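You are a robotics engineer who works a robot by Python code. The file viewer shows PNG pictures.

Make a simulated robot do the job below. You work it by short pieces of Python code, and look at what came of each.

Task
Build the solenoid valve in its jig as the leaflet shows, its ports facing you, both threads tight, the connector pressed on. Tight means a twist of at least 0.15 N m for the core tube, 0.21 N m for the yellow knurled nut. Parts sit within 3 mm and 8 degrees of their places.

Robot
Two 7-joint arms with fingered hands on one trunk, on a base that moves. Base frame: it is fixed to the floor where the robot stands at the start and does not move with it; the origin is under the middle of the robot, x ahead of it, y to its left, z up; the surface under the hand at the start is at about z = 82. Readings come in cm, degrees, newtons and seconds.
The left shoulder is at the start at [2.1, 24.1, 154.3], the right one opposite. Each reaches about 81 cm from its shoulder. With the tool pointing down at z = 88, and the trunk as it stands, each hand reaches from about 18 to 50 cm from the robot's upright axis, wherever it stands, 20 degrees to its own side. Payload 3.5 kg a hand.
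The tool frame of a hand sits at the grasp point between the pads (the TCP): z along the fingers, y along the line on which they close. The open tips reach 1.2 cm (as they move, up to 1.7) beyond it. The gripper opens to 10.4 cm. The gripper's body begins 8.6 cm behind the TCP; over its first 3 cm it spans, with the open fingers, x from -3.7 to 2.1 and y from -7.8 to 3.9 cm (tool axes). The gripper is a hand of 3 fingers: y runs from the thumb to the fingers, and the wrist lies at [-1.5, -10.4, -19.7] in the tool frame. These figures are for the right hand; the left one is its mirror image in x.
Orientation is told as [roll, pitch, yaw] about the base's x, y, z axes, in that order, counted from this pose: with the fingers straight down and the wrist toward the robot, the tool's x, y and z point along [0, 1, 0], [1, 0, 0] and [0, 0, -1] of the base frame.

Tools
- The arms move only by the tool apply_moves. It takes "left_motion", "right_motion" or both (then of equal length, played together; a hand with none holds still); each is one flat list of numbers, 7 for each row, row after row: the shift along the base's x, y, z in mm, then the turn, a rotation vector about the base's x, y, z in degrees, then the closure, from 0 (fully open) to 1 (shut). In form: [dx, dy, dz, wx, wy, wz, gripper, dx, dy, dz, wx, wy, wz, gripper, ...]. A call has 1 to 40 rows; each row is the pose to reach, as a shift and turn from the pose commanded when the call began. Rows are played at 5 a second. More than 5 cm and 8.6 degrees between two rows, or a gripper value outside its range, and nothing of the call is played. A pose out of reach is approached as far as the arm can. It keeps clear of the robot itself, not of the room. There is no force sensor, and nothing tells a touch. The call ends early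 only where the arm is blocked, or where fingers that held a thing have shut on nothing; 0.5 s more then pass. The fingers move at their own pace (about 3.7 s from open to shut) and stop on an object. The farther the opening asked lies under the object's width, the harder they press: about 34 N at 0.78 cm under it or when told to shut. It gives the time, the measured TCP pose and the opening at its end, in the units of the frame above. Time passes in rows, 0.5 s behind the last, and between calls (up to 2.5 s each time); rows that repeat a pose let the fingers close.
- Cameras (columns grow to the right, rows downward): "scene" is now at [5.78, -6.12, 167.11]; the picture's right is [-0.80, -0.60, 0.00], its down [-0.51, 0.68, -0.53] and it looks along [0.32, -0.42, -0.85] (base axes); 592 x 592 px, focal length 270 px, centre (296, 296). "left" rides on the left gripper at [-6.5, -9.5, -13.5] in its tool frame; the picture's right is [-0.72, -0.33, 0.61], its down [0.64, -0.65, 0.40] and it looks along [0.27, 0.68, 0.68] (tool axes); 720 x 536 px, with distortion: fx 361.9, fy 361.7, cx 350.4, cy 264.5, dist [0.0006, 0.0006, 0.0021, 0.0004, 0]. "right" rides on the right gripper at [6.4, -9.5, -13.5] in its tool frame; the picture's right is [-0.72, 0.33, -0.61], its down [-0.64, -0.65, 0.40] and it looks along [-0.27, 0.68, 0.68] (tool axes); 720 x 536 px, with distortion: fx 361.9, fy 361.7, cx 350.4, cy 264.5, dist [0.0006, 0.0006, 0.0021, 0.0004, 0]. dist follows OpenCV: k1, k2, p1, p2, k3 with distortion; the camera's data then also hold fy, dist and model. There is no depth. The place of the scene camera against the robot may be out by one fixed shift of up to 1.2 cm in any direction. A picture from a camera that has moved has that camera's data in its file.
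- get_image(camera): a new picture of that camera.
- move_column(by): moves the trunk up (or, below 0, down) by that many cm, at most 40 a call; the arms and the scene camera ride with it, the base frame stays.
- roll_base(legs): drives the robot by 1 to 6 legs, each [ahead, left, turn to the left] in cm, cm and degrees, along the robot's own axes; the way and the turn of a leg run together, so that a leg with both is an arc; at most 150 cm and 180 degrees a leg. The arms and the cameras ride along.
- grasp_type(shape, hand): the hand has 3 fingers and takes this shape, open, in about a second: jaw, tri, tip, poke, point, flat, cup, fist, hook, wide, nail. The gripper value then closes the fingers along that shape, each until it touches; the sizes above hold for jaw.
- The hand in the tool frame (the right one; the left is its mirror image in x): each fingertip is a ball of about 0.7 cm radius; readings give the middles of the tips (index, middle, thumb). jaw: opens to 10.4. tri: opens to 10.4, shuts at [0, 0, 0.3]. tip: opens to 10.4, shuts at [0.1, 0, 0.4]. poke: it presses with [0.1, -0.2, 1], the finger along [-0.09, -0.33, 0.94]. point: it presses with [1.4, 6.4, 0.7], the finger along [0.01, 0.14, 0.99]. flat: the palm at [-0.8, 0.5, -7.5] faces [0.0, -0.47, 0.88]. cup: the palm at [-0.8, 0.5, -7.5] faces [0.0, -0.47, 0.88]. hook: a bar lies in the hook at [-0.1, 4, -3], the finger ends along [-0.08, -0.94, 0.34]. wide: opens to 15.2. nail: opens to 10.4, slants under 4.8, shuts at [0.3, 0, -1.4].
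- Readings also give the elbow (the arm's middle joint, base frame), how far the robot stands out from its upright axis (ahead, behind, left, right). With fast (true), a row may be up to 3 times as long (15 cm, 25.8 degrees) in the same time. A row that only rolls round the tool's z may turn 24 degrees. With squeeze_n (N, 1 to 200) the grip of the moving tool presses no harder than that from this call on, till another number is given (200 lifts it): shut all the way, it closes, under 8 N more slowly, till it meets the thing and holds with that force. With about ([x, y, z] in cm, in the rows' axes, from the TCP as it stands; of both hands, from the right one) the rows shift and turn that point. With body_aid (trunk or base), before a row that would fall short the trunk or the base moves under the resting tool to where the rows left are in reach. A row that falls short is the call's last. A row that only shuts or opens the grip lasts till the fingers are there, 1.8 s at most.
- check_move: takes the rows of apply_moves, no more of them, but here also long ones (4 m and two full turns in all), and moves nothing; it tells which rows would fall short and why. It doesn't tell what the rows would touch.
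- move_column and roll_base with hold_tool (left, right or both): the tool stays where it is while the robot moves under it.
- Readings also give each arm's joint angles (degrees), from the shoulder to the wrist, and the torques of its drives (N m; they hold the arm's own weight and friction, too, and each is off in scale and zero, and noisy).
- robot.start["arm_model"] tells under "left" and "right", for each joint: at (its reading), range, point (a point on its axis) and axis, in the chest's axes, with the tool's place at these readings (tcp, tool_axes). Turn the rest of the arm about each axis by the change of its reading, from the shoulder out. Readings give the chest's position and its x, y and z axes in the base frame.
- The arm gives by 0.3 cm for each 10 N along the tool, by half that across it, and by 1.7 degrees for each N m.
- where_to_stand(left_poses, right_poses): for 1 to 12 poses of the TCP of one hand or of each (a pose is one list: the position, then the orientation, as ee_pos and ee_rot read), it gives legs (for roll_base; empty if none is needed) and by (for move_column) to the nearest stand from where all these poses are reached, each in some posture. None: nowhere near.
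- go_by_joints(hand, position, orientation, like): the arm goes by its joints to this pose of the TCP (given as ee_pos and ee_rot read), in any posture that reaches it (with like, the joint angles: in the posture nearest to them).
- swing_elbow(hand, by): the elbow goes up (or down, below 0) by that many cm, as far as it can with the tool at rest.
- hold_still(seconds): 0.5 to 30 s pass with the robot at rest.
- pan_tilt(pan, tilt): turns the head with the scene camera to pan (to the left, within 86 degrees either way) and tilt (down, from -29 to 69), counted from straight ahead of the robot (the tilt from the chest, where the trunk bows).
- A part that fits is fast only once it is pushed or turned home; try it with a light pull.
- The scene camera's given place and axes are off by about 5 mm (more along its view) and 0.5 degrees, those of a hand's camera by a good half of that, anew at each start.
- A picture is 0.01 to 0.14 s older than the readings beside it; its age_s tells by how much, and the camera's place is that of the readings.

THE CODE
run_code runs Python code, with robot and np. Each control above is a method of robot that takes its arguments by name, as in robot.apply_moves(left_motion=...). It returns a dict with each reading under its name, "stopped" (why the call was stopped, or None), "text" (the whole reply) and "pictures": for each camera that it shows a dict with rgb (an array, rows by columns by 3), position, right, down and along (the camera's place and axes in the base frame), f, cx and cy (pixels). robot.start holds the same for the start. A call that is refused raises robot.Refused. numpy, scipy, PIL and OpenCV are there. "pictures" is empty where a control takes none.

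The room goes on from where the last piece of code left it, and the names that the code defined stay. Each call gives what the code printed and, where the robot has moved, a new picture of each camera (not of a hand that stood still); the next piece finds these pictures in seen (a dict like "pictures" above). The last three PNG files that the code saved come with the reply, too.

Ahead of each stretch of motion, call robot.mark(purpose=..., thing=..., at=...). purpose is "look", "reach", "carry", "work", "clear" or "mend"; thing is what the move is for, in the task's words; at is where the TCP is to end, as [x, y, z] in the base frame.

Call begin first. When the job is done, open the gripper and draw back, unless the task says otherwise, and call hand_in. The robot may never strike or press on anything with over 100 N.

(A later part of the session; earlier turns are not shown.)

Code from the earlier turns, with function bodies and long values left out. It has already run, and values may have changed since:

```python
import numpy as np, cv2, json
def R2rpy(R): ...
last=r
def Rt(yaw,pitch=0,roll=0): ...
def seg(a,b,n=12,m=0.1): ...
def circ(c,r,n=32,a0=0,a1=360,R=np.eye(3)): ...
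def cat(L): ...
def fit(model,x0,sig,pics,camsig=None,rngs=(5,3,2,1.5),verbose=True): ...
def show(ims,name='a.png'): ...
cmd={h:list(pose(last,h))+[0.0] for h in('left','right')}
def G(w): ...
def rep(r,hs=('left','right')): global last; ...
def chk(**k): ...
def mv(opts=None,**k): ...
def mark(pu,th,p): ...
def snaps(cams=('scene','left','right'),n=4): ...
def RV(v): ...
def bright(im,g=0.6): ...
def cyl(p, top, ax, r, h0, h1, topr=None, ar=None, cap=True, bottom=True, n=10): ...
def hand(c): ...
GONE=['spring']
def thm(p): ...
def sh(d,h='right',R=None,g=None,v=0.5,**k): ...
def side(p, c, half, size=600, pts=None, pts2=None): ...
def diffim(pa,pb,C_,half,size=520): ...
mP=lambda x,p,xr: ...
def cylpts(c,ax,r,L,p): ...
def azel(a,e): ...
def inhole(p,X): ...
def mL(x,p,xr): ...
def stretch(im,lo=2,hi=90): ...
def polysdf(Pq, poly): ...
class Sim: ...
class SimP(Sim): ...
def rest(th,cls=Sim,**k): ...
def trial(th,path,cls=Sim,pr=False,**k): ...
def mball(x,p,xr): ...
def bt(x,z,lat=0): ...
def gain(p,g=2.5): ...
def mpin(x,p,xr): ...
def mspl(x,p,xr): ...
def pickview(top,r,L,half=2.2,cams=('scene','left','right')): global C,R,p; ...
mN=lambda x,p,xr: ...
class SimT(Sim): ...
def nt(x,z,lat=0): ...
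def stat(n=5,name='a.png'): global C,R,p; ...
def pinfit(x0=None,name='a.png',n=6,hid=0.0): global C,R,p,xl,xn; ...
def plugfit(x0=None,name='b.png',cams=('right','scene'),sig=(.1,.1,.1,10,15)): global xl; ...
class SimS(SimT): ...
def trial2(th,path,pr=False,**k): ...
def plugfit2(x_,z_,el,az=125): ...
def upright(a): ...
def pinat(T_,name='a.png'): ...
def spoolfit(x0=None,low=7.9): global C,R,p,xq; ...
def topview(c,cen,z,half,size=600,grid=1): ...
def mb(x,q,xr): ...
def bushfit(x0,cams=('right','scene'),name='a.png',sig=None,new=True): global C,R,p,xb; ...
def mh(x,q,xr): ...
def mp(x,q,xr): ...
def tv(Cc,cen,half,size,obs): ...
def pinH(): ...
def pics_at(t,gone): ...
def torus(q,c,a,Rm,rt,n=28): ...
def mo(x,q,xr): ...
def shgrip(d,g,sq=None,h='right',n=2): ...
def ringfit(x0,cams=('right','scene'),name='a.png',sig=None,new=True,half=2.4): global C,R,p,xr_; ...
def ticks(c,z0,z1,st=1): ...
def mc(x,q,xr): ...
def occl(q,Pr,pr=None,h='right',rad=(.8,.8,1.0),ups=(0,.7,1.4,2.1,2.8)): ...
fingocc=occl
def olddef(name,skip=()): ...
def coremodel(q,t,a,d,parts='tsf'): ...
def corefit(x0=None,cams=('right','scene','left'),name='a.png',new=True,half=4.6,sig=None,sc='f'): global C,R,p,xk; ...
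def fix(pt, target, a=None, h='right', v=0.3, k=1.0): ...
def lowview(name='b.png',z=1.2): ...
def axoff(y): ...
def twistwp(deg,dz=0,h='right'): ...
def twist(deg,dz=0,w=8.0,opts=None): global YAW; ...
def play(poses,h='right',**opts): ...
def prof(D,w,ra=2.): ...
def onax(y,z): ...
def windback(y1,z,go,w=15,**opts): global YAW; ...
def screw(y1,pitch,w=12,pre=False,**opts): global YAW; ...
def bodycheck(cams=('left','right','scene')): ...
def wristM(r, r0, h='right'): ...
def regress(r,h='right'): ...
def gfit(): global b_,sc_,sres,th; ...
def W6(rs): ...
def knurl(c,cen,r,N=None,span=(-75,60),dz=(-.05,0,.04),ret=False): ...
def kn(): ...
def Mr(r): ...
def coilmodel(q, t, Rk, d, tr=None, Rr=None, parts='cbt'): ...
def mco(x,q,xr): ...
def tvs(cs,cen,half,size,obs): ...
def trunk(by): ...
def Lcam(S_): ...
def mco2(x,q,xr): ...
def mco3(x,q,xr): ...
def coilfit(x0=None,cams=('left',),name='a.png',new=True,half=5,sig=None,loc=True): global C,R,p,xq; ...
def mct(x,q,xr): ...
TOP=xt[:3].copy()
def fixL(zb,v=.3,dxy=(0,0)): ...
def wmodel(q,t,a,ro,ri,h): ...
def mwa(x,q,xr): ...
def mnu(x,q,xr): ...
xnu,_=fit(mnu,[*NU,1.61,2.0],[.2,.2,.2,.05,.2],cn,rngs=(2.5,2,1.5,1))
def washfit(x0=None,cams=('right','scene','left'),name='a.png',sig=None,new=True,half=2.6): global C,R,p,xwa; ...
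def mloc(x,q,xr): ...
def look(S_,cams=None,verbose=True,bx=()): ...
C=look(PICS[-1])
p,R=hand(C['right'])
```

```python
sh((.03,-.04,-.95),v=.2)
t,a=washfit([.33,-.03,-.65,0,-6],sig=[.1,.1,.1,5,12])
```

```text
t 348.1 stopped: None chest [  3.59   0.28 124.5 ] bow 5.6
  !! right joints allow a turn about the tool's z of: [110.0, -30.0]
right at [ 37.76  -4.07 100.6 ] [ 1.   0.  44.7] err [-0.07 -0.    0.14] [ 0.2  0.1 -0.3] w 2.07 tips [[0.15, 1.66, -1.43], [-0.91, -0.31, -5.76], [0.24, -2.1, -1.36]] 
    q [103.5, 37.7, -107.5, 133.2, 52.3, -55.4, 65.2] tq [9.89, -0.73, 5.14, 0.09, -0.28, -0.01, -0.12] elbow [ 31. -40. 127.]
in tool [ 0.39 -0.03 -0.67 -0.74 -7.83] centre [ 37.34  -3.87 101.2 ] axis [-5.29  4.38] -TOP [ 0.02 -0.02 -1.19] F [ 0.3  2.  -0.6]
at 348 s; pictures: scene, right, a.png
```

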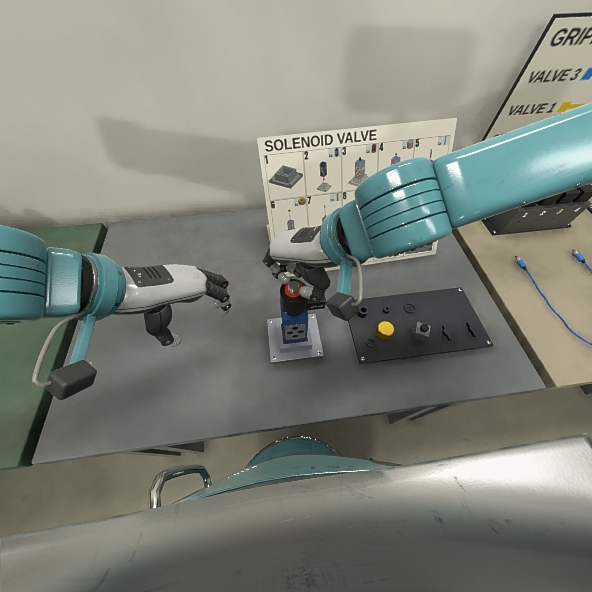

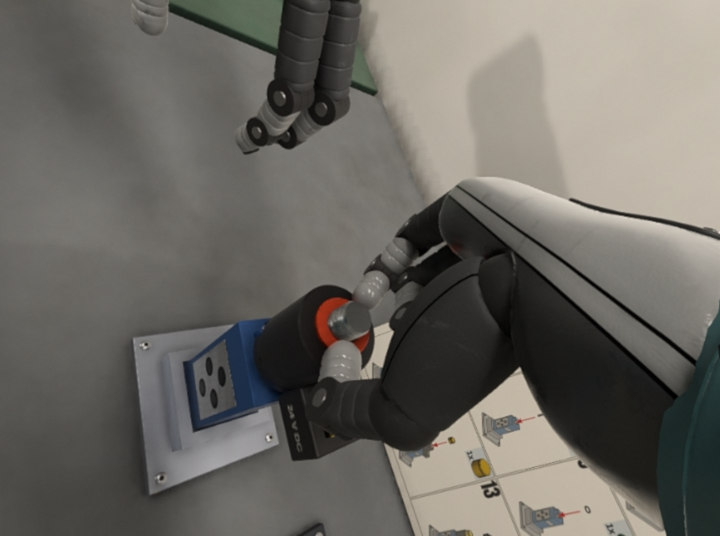

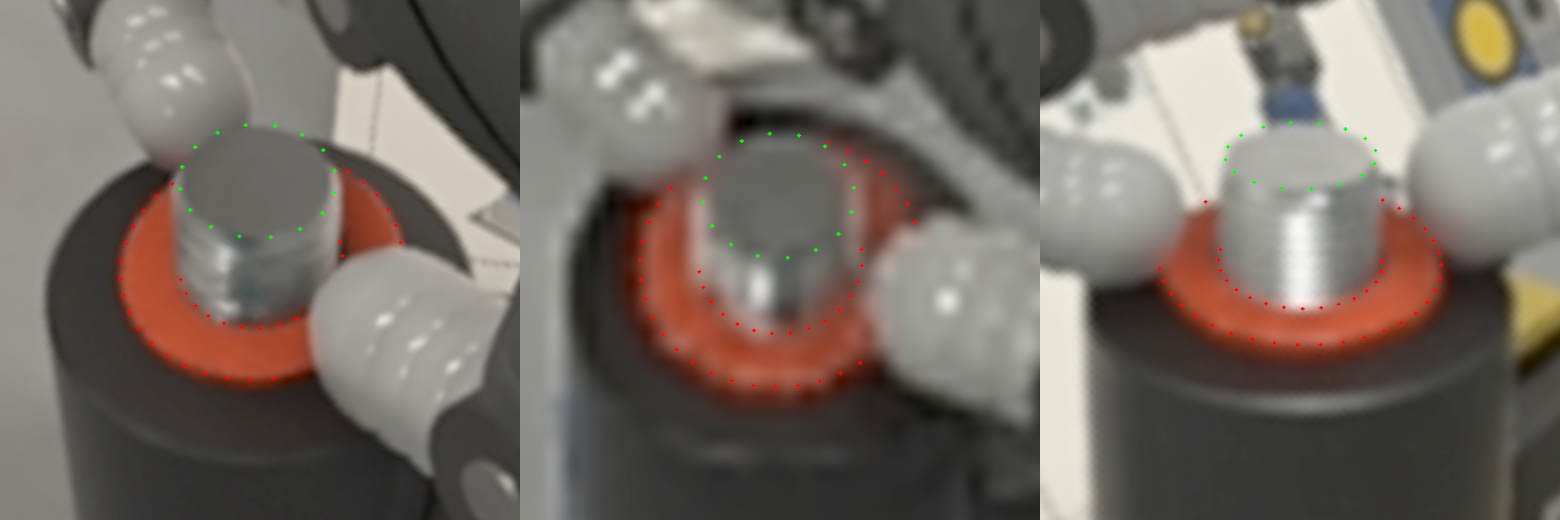

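```python
mark('clear','red washer',cmd['right'][0]+[0,0,3])
shgrip((0,.04,-.08),G(4.0),n=1)
t,a=washfit([.36,-.03,-.55,0,0],sig=[.1,.1,.15,5,5],name='b.png');WT=t.copy()
NU=xnu[:3].copy()
T=NU-Rt(60)@[0,.12,0]+[.1,.12,0];T[2]=84.25
if abs(t[2]-101.02)<.1 and np.degrees(np.linalg.norm(a[:2]))<4:
    mark('reach','yellow knurled nut',T)
    mv(right=[(cmd['right'][0]+[0,0,3.3],None,G(4.4),1.8),((36.8,-12,103.5),Rt(50),G(5.5)),(T+[0,1,13],Rt(57),G(7)),(T+[0,0,5],Rt(60),G(9))])
    rep(robot.grasp_type(shape='tri',hand='right'),['right']);cmd['right'][2]=0
    mv(right=[(T+[0,0,3.0],None,G(4.8)),(T,None,None,.9)]);r0=last
    pickview(NU,1.61,1.96,half=4)
```

```text
t 349.5 stopped: None chest [  3.58   0.26 124.5 ] bow 5.6
  !! right joints allow a turn about the tool's z of: [110.0, -30.0]
right at [ 37.76  -4.14 100.54] [ 1.   0.  44.7] err [-0.06 -0.11  0.16] [ 0.2  0.1 -0.3] w 3.99 tips [[0.02, 2.66, -1.36], [-0.93, -0.36, -4.88], [0.11, -2.72, -1.45]] 
    q [103.4, 37.6, -107.5, 133.2, 52.1, -55.5, 65.3] tq [10.13, -1.28, 5.47, 0.33, -0.34, 0.39, -0.14] elbow [ 31. -40. 127.]
in tool [ 0.4  -0.05 -0.66  0.12 -2.25] centre [ 37.32  -3.88 101.08] axis [-0.74  1.08] -TOP [-0.   -0.03 -1.31] F [ 0.5  0.4 -1.1]
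t 352.5 stopped: None chest [  3.66   0.27 124.33] bow 5.7
  !! right joints allow a turn about the tool's z of: [0.0, 0.0]
right at [ 35.76 -23.25  89.41] [ 0.4  0.3 59.6] err [-0.05 -0.12  0.16] [-0.1  0.5 -0.4] w 8.99 tips [[-0.01, 5.21, 0.39], [-0.95, -0.42, -4.86], [0.02, -5.22, 0.31]] 
    q [94.7, 74.5, -122.4, 126.1, 72.5, -27.1, -5.2] tq [6.37, -1.14, 4.82, 1.43, -0.02, 0.75, -0.07] elbow [ 16. -52. 122.]
t 353.4 stopped: None chest [  3.67   0.27 124.33] bow 5.7
right at [ 35.77 -23.24  89.41] [ 0.4  0.3 59.6] err [-0.03 -0.11  0.16] [-0.1  0.5 -0.4] w 9.75 tips [[0.93, 5.83, 0.25], [-0.93, 5.49, 0.51], [0.05, -5.97, 0.26]] 
    q [94.7, 74.5, -122.4, 126.1, 72.4, -27.1, -5.2] tq [7.09, -0.34, 4.83, 1.67, 0.09, 0.7, -0.13] elbow [ 16. -52. 122.]
t 356.8 stopped: None chest [  3.67   0.27 124.33] bow 5.7
  !! right joints allow a turn about the tool's z of: [0.0, 0.0]
right at [ 35.47 -23.39  84.49] [ 0.5  0.3 59.6] err [-0.34 -0.25  0.24] [-0.   0.6 -0.4] w 4.77 tips [[0.84, 3.08, 0.39], [-0.83, 3.01, 0.34], [0.04, -3.24, 0.31]] 
    q [86.1, 69.9, -122.5, 120.0, 64.0, -20.2, -0.7] tq [6.99, 0.0, 4.69, 1.65, 0.0, 0.78, -0.06] elbow [ 18. -51. 120.]
hand [ 35.56 -23.3   84.32] [ 0.47  0.29 59.41] top in tool [-0.09  0.23 -0.27]
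at 357 s; pictures: scene, right, b.png, a.png
```

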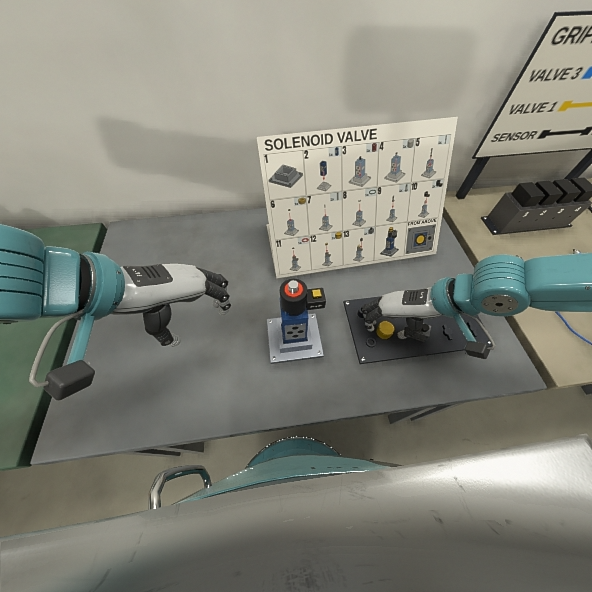

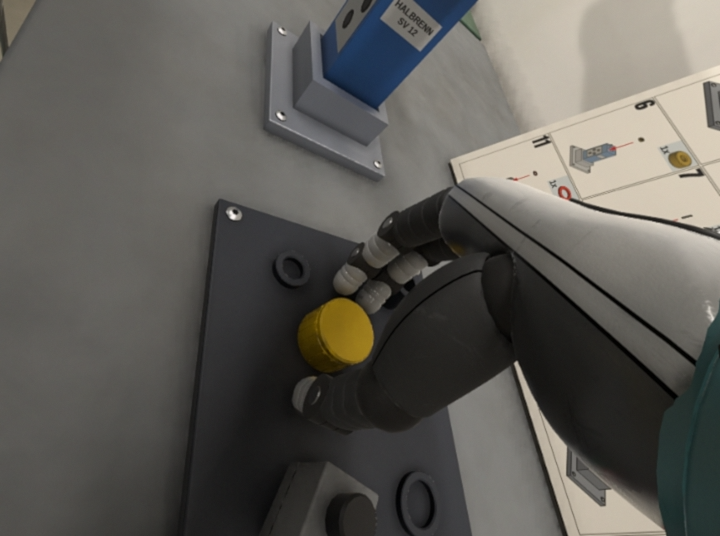

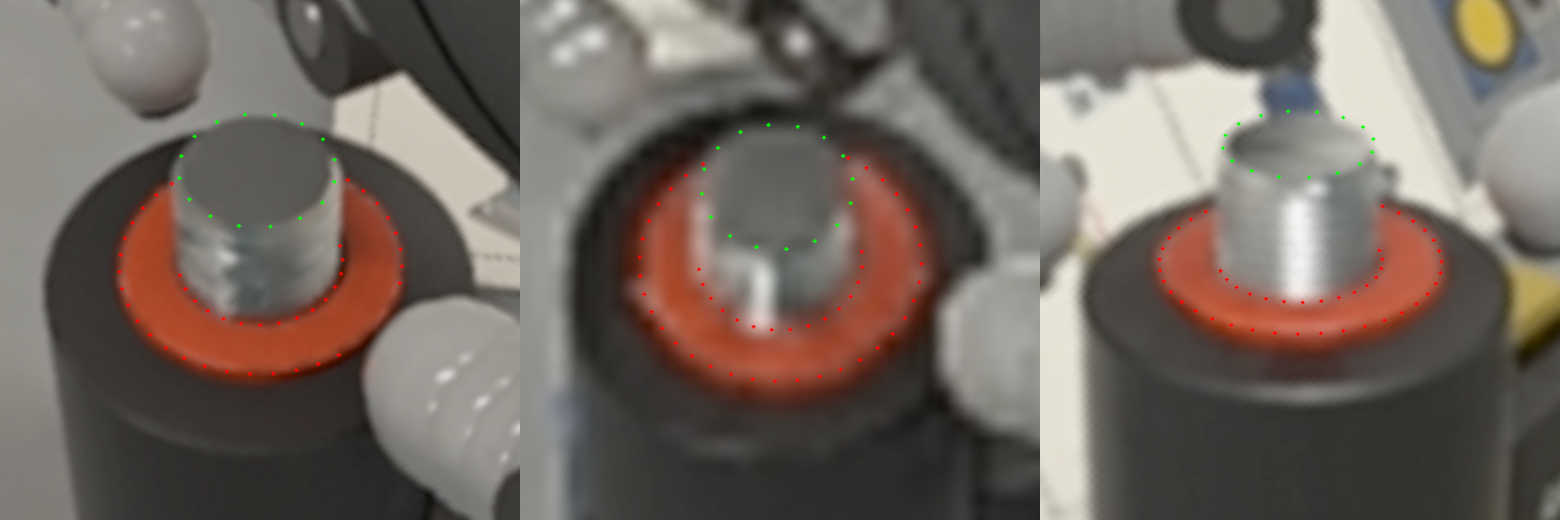

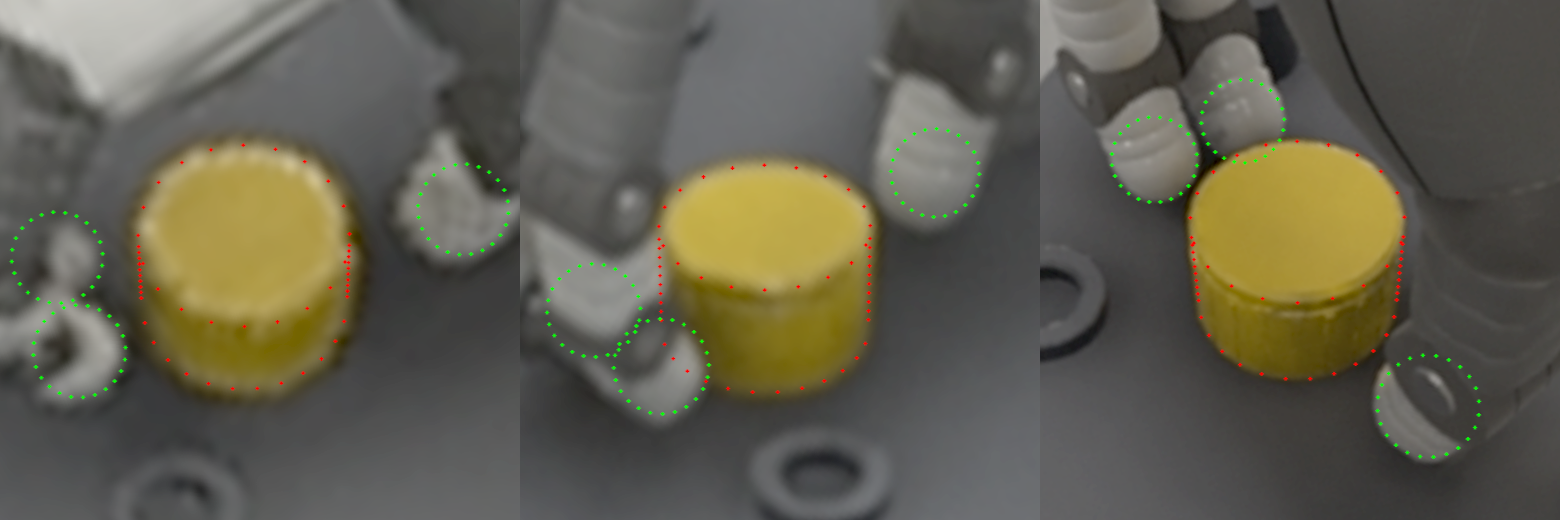

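```python
shgrip((.12,.05,-.28),1.,15,n=2);GONE.append('nut')
def nutmodel(q,t,a):
    e=q['position']-t;e-=a*(e@a);e/=np.linalg.norm(e);Rr=np.stack([e,np.cross(a,e),a],1)
    return cat([cyl(q,t,a,1.61,.1,1.96,cap=False,bottom=False,n=8),circ(t,1.606,40,R=Rr),circ(t-1.96*a,1.606,24,-78,78,R=Rr)])
def nutfit(x0=None,cams=('right','scene','left'),name='a.png',new=True,half=3.2,sig=None):
    global C,p,R,xu
    if new: C=look(snaps(n=6),verbose=False);p,R=hand(C['right'])
    def geo(x): a=R@RV([x[3],x[4],0])@[0,0,-1.];return p+R@[x[0],x[1],.4]+a*x[2],a
    def m(x,q,xr):
        P,T=nutmodel(q,*geo(x));ok=fingocc(q,nutmodel(q,*geo(xr))[0],rad=(.7,.7,.9),ups=(0,.7,1.4,2.1,2.8,3.5));return P[ok],T[ok]
    xu,_=fit(m,xu if x0 is None else x0,sig or [.2,.2,.2,4,4],[C[k] for k in cams],rngs=(5,3,2,1.5,1),verbose=False)
    t,a=geo(xu);print('in tool',xu,'hand',R2rpy(R),'| top',t,'axis',np.degrees(a[:2]),'bottom-TOP',t-2.0*a-TOP,W6(last),'Mr',Mr(last)[1])
    show([bright(side(C[k],t-1.5*a,half,520,m(xu,C[k],xu)[0],seg(TOP-[0,0,2],TOP+[0,0,3],14)[0]),.75) for k in ('right','scene','left')],name);return t,a
t,a=nutfit([0,.12,.95,0,0])
```

```text
t 359.1 stopped: None chest [  3.67   0.27 124.33] bow 5.7
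  !! right joints allow a turn about the tool's z of: [0.0, 0.0]
right at [ 35.67 -23.12  84.15] [ 0.4  0.3 59.6] err [-0.26 -0.04  0.18] [-0.1  0.5 -0.4] w 2.44 tips [[0.96, 1.96, 0.4], [-0.91, 1.94, 0.39], [0.2, -2.05, 0.28]] 
    q [85.5, 69.4, -122.3, 119.4, 63.4, -19.9, -0.1] tq [7.44, 0.49, 4.48, 1.87, 0.1, 0.6, -0.13] elbow [ 18. -51. 120.]
in tool [0.03 0.18 1.02 1.03 0.02] hand [ 0.42  0.24 59.38] | top [ 35.77 -23.03  84.63] axis [1.03 0.87] bottom-TOP [ -1.59 -19.21 -19.75] F [ 0.5  0.5 -1.1] M [ 0.02 -0.04 -0.05] sdMz 0.08 Mr -0.06
at 359 s; pictures: scene, right, a.png
```

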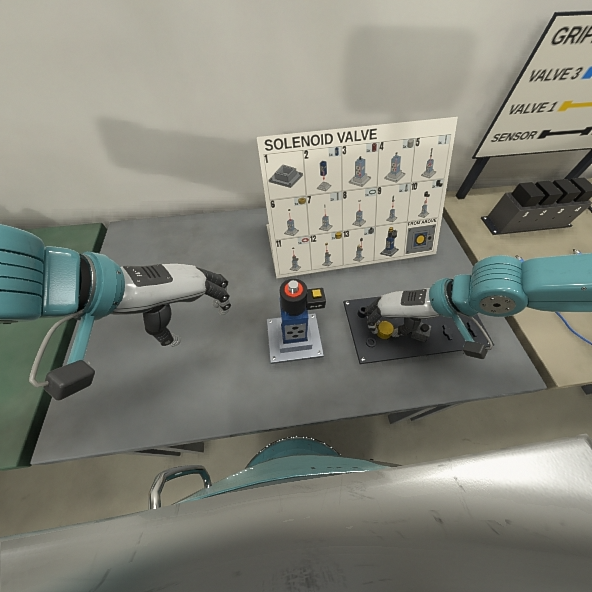

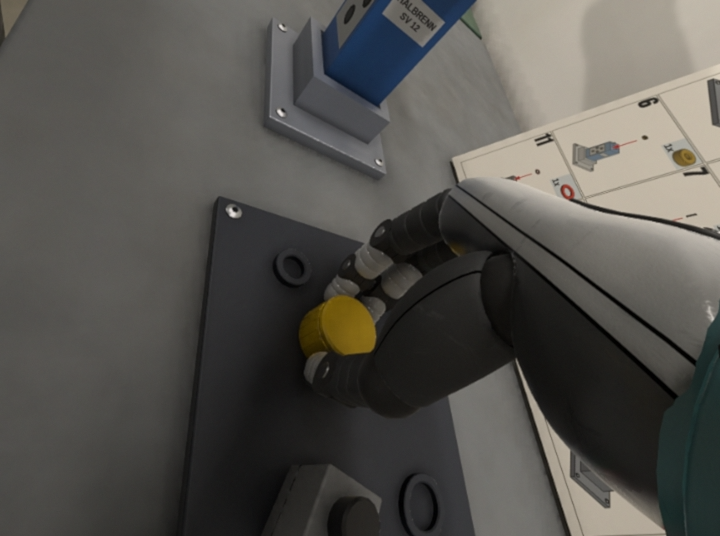

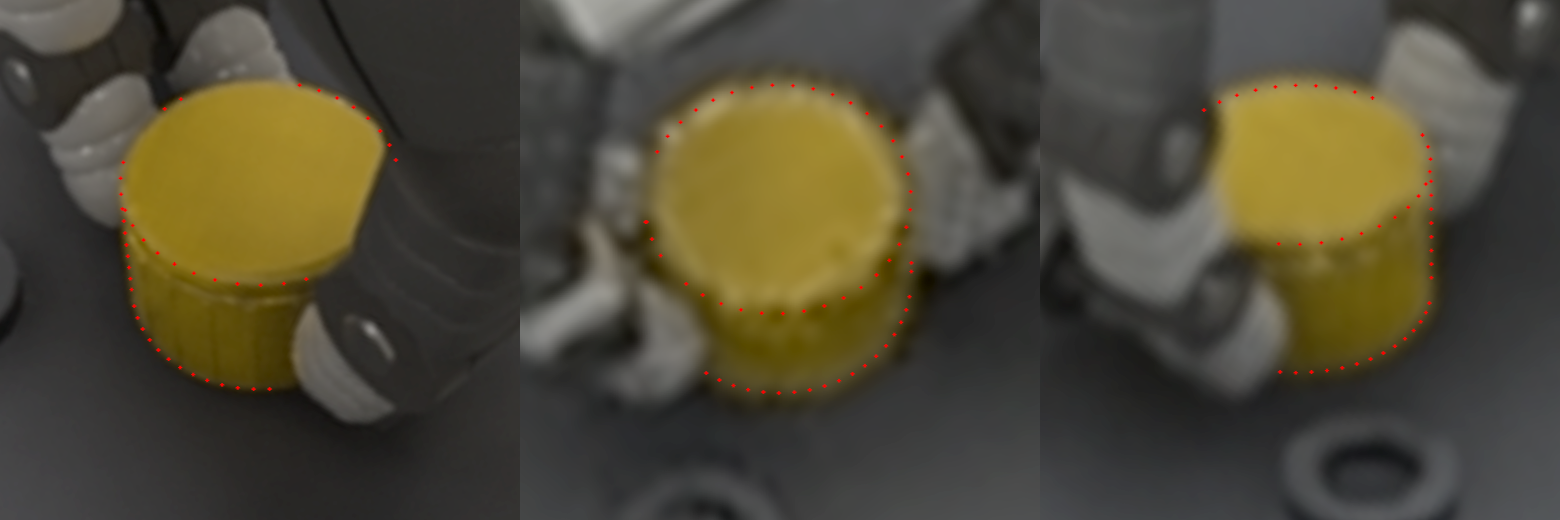

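```python
Y0=205
T=TOP-Rt(Y0)@[.03,.18,1.38]+[.05,.1,-.1]
mark('carry','yellow knurled nut',T)
P=cmd['right'][0]
K=dict(right=[(P+[0,0,3],None,None,1.2),(P+[0.5,3,17],Rt(115),None),((37,-11,106),Rt(170),None),(T+[0,0,2.2],Rt(Y0),None),(T+[0,0,.6],None,None,0.8)],v=3.2)
chk(**K)
```

```text
26 rows: every row is in reach
right fingertips at the last pose, as now bent (base frame): [[22.0, -39.5, 104.0], [22.1, -37.7, 104.0], [26.0, -38.6, 104.1]]
at 359 s; pictures: scene
```

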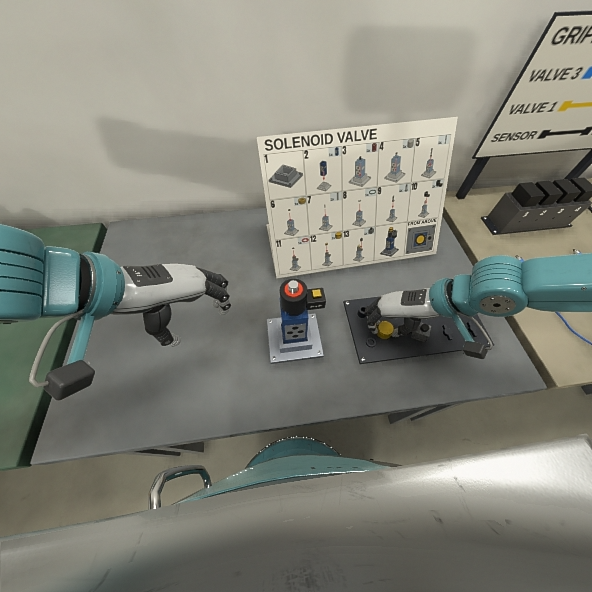

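```python
mv(**K);r0=last
t,a=nutfit(cams=('right','left'));t,a=nutfit(new=False)
```

```text
t 364.6 stopped: None chest [  3.76   0.05 124.47] bow 5.7
  !! right joints allow a turn about the tool's z of: [120.0, -60.0]
right at [ 37.55  -3.68 104.3 ] [   0.1    0.1 -155.4] err [ 0.03 -0.04  0.03] [-0.  -0.1 -0.4] w 2.36 tips [[0.81, 1.9, 0.39], [-0.74, 1.8, 0.49], [0.02, -2.1, 0.32]] 
    q [102.8, 5.5, -99.8, 80.4, 126.7, -106.2, -128.4] tq [12.56, -0.32, 5.31, -0.3, 0.35, -0.27, -0.1] elbow [ 36. -24. 127.]
in tool [ 0.01  0.07  1.    0.59 -0.71] hand [   0.1     0.21 -155.46] | top [ 37.52  -3.75 104.87] axis [-0.48 -0.89] bottom-TOP [0.22 0.13 0.48] F [ 0.5 -0.3  0.2] M [ 0.03  0.07 -0.02] sdMz 0.05 Mr 0.02
in tool [ 0.    0.07  1.    0.53 -0.75] hand [   0.1     0.21 -155.46] | top [ 37.52  -3.75 104.87] axis [-0.41 -0.9 ] bottom-TOP [0.21 0.13 0.48] F [ 0.5 -0.3  0.2] M [ 0.03  0.07 -0.02] sdMz 0.05 Mr 0.02
at 365 s; pictures: scene, right, a.png
```

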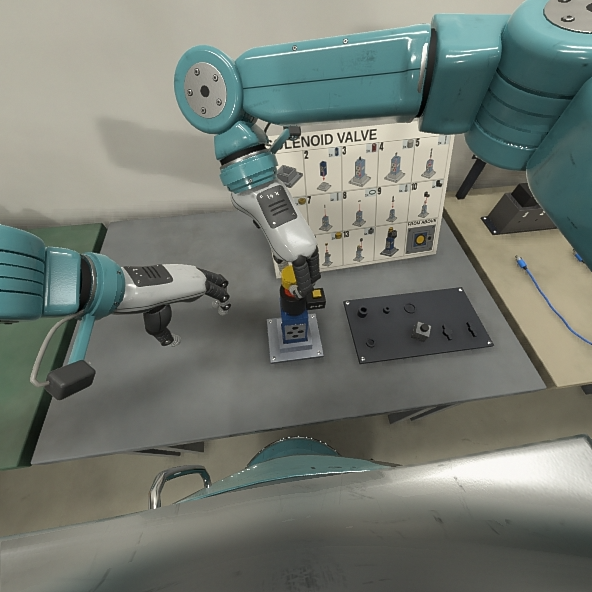

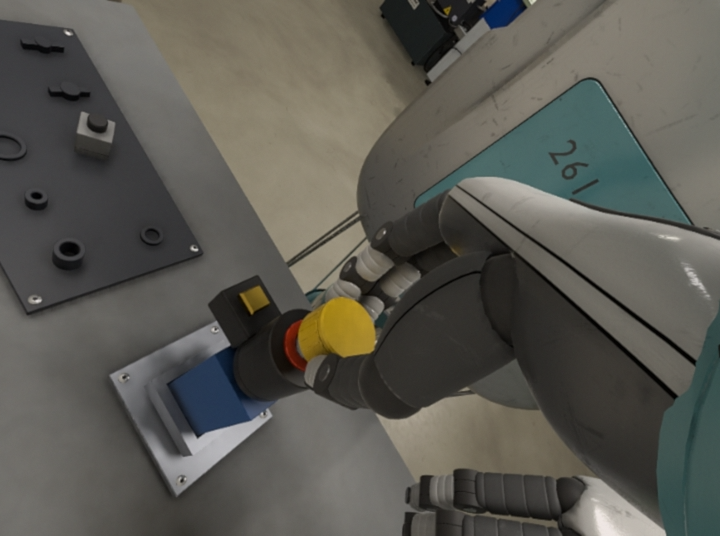

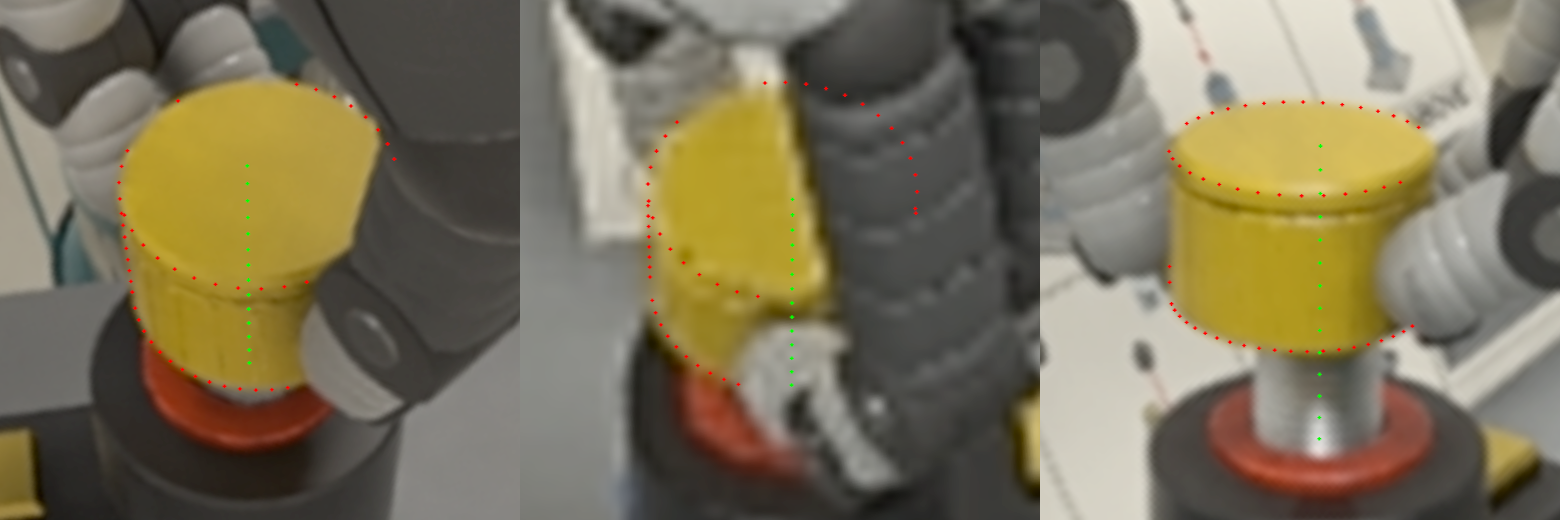

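```python
sh((-.19,-.12,-.36),v=.2)
t,a=nutfit(cams=('right','left'))
```

```text
t 365.7 stopped: None chest [  3.74   0.04 124.47] bow 5.7
  !! right joints allow a turn about the tool's z of: [120.0, -60.0]
right at [ 37.2   -3.77 104.02] [   0.1    0.2 -155.5] err [-0.13 -0.01  0.11] [-0.  -0.2 -0.5] w 2.41 tips [[0.81, 1.9, 0.39], [-0.74, 1.8, 0.49], [0.02, -2.1, 0.32]] 
    q [102.5, 5.9, -99.8, 81.4, 126.5, -105.8, -127.9] tq [12.55, 0.06, 5.26, -0.76, 0.37, -0.35, -0.16] elbow [ 36. -24. 127.]
in tool [ 0.02  0.07  1.    0.7  -0.61] hand [   0.08    0.21 -155.46] | top [ 37.29  -3.92 104.65] axis [-0.6  -0.86] bottom-TOP [-0.01 -0.04  0.26] F [-0.3  0.1 -0.2] M [-0.04 -0.08 -0.01] sdMz 0.05 Mr -0.06
at 366 s; pictures: scene, a.png
```

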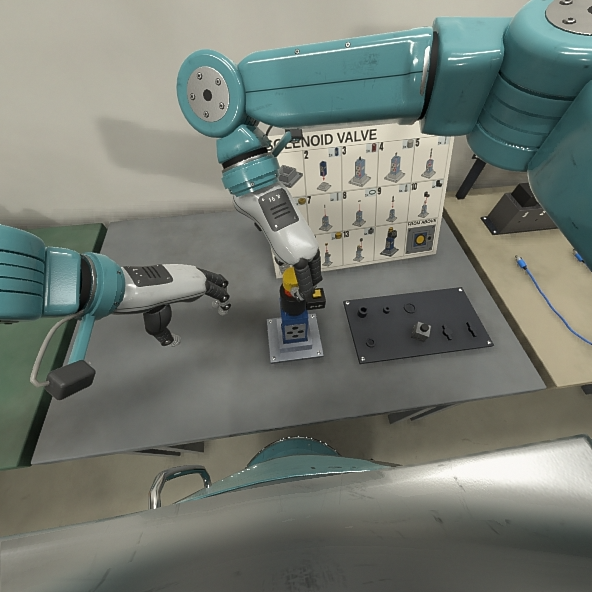

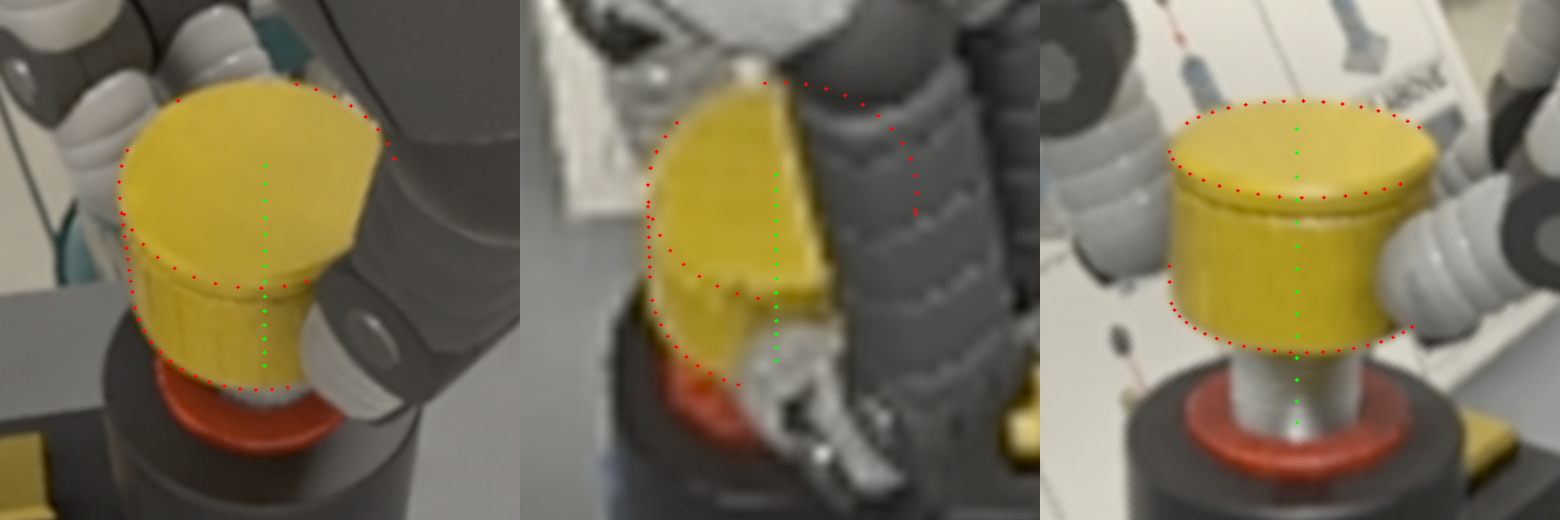

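```python
sh((.01,.04,-.55),v=.12)
t,a=nutfit(cams=('right','left'))
```

```text
t 367.5 stopped: None chest [  3.75   0.06 124.47] bow 5.7
  !! right joints allow a turn about the tool's z of: [120.0, -60.0]
right at [ 37.15  -3.77 103.51] [   0.1    0.2 -155.4] err [-0.19 -0.04  0.15] [-0.  -0.2 -0.4] w 2.41 tips [[0.81, 1.9, 0.39], [-0.82, 1.84, 0.25], [0.17, -2.05, 0.29]] 
    q [101.9, 5.9, -100.0, 81.4, 125.9, -105.4, -128.1] tq [12.41, -0.79, 5.19, -0.8, 0.29, -0.42, -0.11] elbow [ 36. -24. 127.]
in tool [ 0.07  0.05  1.   -0.04 -1.99] hand [   0.02    0.18 -155.47] | top [ 37.35  -3.99 104.09] axis [ 0.69 -1.85] bottom-TOP [ 0.01 -0.07 -0.29] F [-0.4  0.   0. ] M [ 0.05 -0.05 -0.02] sdMz 0.05 Mr -0.02
at 368 s; pictures: scene, right, a.png
```

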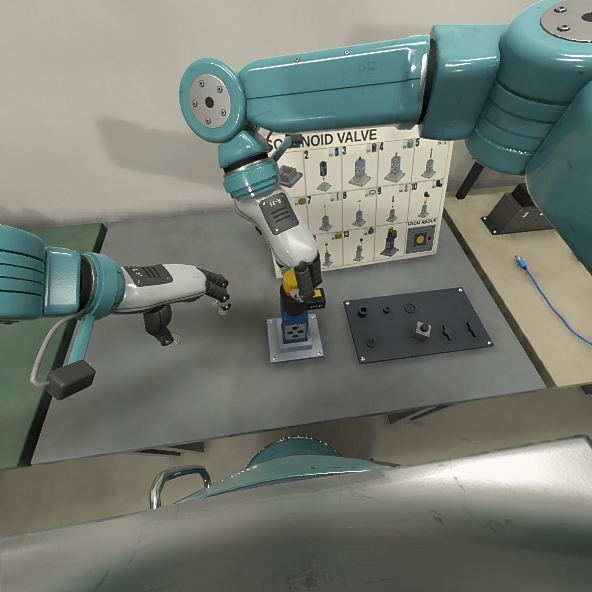

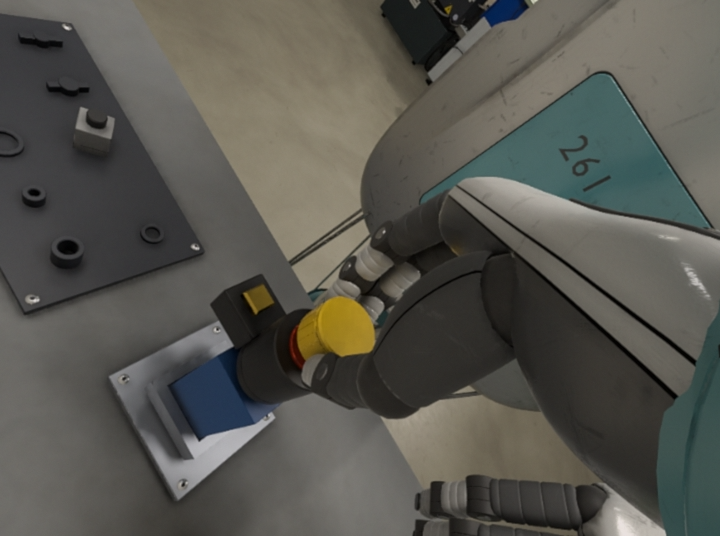

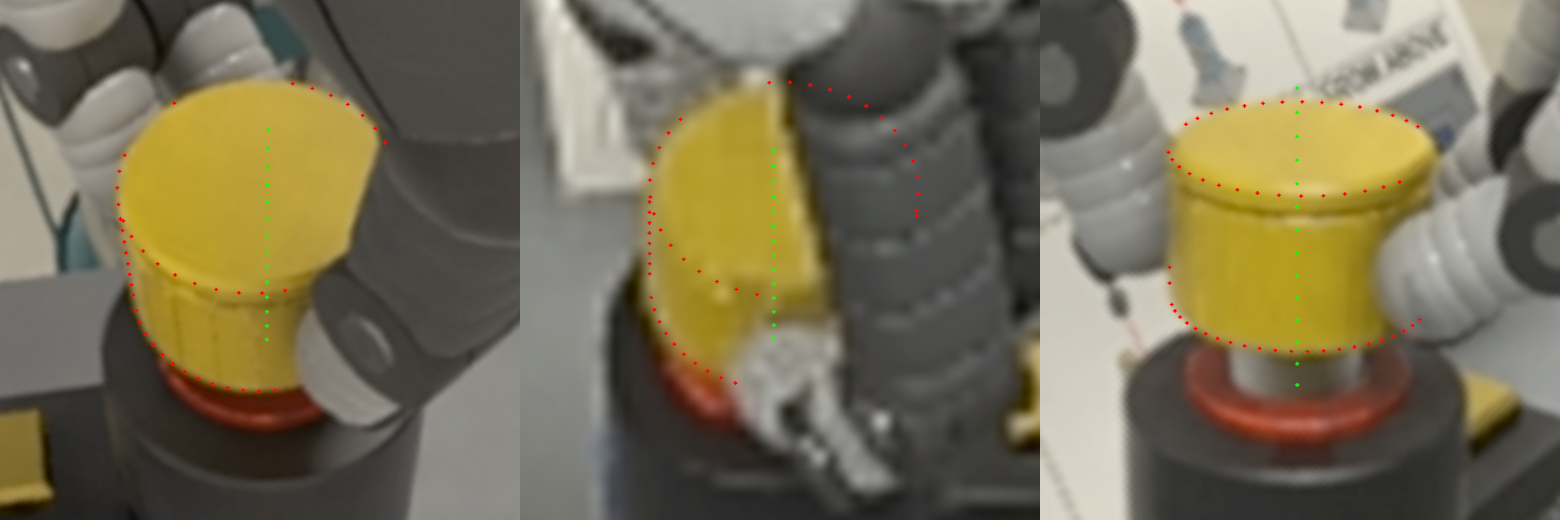

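```python
sh((0,.07,-.4),v=.12)
t,a=nutfit(cams=('right','left'))
```

```text
t 368.8 stopped: None chest [  3.75   0.06 124.47] bow 5.7
  !! right joints allow a turn about the tool's z of: [120.0, -60.0]
right at [ 37.48  -3.68 103.07] [   0.1    0.1 -155.4] err [ 0.14 -0.03  0.11] [-0.  -0.1 -0.4] w 2.42 tips [[0.81, 1.9, 0.39], [-0.82, 1.84, 0.25], [0.17, -2.05, 0.29]] 
    q [101.4, 5.7, -100.2, 81.1, 125.5, -105.2, -128.2] tq [12.4, -0.93, 5.23, -0.78, 0.34, -0.38, -0.13] elbow [ 36. -24. 127.]
in tool [ 0.08  0.05  1.01 -0.18 -1.41] hand [   0.08    0.24 -155.5 ] | top [ 37.38  -3.86 103.66] axis [ 0.5  -1.24] bottom-TOP [ 0.04  0.03 -0.73] F [-0.3 -0.2  0. ] M [ 0.05 -0.06 -0.03] sdMz 0.05 Mr -0.04
at 369 s; pictures: scene, right, a.png
```

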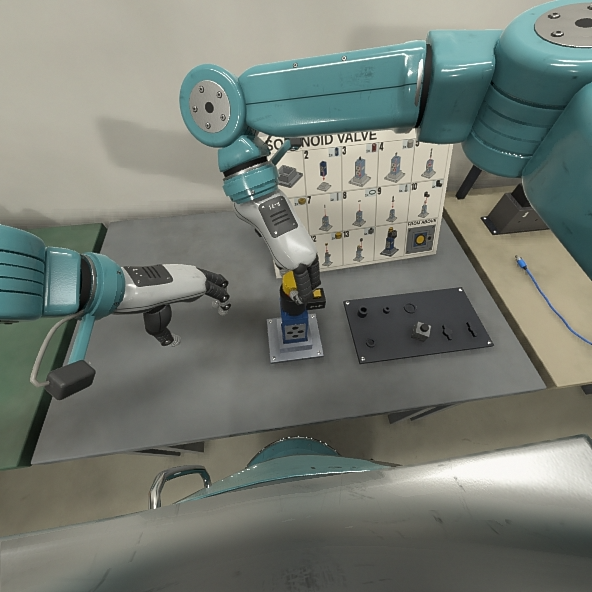

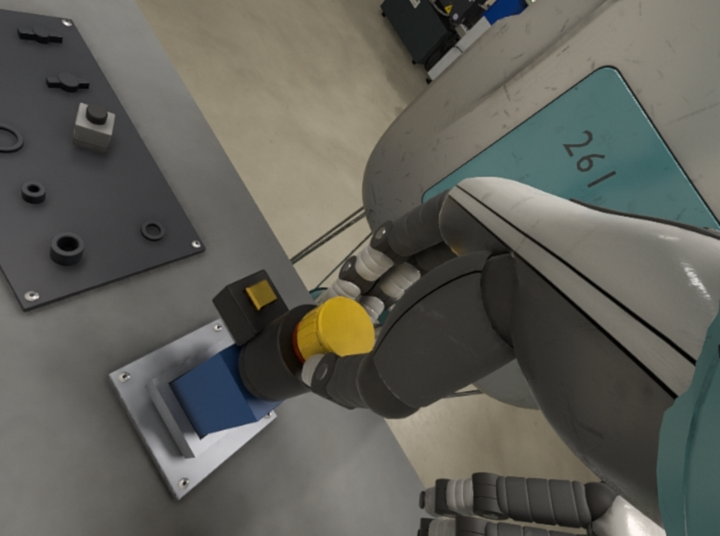

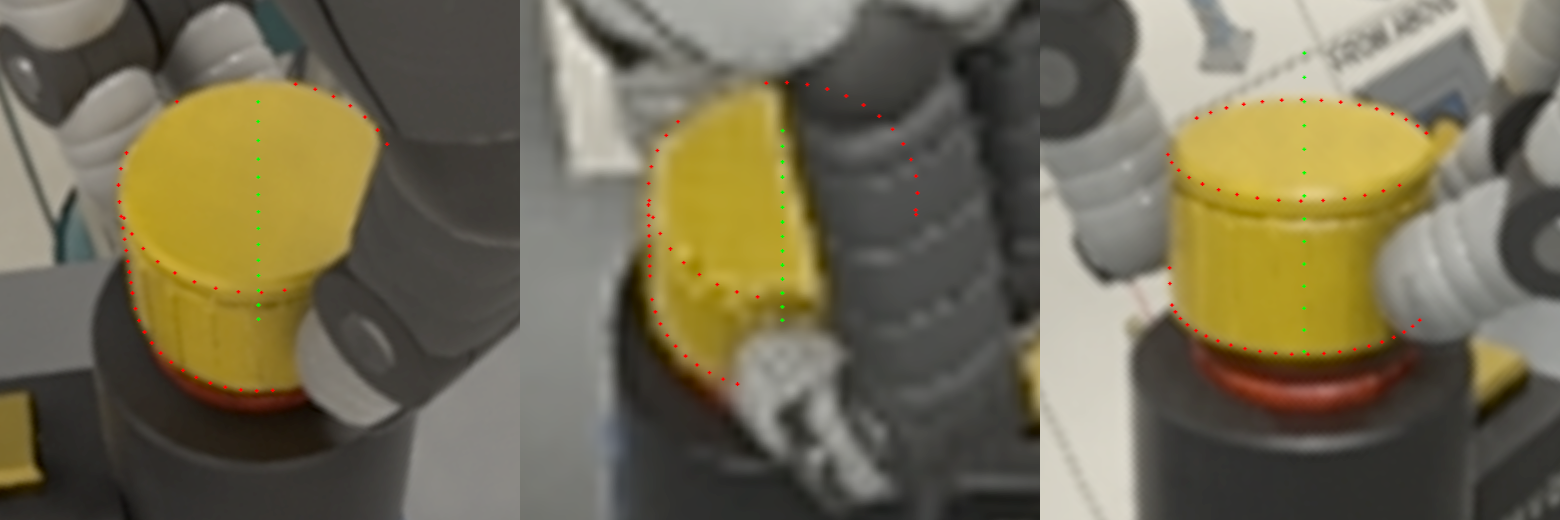

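```python
sh((-.03,-.02,-.3),v=.12)
t,a=nutfit(cams=('right','left'))
```

```text
t 369.9 stopped: None chest [  3.74   0.04 124.48] bow 5.7
  !! right joints allow a turn about the tool's z of: [120.0, -60.0]
right at [ 37.27  -3.73 103.03] [   0.2    0.2 -155.4] err [-0.04 -0.05  0.37] [-0.1 -0.3 -0.4] w 2.47 tips [[0.81, 1.9, 0.39], [-0.86, 1.74, 0.27], [0.17, -2.05, 0.29]] 
    q [101.2, 5.7, -100.2, 81.1, 125.3, -105.1, -128.2] tq [11.52, -1.04, 4.55, -0.14, 0.29, 0.01, -0.16] elbow [ 36. -24. 127.]
in tool [ 0.06  0.05  1.06 -0.22  0.48] hand [   0.13    0.26 -155.48] | top [ 37.32  -3.83 103.57] axis [-0.29  0.54] bottom-TOP [ 0.01  0.01 -0.82] F [ 1.  -0.7  3.4] M [ 0.04  0.03 -0.03] sdMz 0.05 Mr -0.0
at 370 s; pictures: scene, a.png
```

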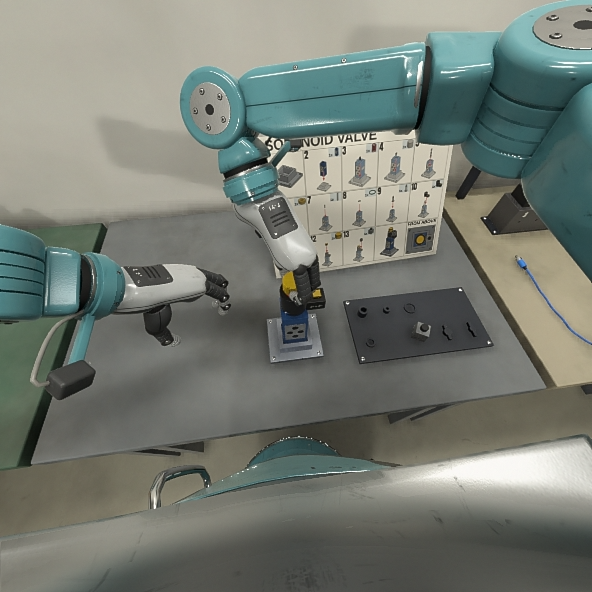

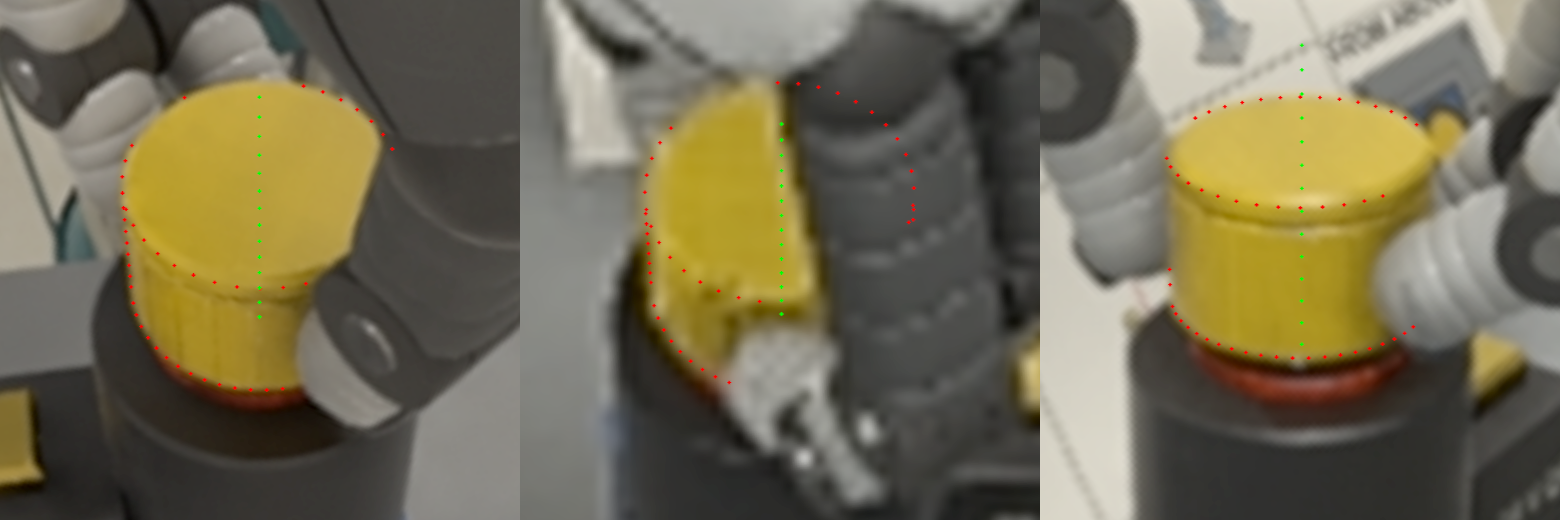

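```python
def axoff(y): return np.array([np.interp(y,[-30,45,205],[.1,.17,-.02]),np.interp(y,[-30,45,205],[-.02,.06,.075]),0])
ECC=np.array([.04,.06,0]);YAW=205.
print(onax(205,0)-cmd['right'][0],R2rpy(cmd['right'][1]))
mark('work','yellow knurled nut',cmd['right'][0]-[0,0,.45])
screw(-28,.1,check=True);screw(-28,.1)
t,a=nutfit(cams=('right','left'))
```

```text
[   0.02   -0.02 -102.66] [   0.    0. -155.]
22 every row is in reach
right fingertips at the last pose, as now bent (base frame): [[25.6, -39.7, 102.4], [24.2, -40.6, 102.4], [22.5, -37.0, 102.5]]
t 374.7 stopped: None chest [  3.61   0.3  124.32] bow 5.7
  !! right joints allow a turn about the tool's z of: [40.0, -90.0]
right at [ 37.23  -3.79 102.89] [  0.3   0.1 -28.4] err [-0.11  0.06  0.3 ] [ 0.3 -0.1 -0.4] w 2.47 tips [[0.81, 1.9, 0.39], [-0.86, 1.74, 0.27], [0.17, -2.05, 0.29]] 
    q [115.0, 8.2, -108.2, 125.3, 75.2, -96.5, 144.6] tq [9.24, -0.6, 4.64, -1.04, -0.22, -0.1, -0.04] elbow [ 34. -25. 134.]
in tool [0.06 0.1  1.   0.14 0.56] hand [  0.2    0.03 -28.42] | top [ 37.34  -3.85 103.43] axis [-0.21 -0.75] bottom-TOP [ 0.02  0.03 -0.96] F [ 0.2 -1.3  2. ] M [ 0.11 -0.02  0.17] sdMz 0.06 Mr 0.1
at 375 s; pictures: scene, right, a.png
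```

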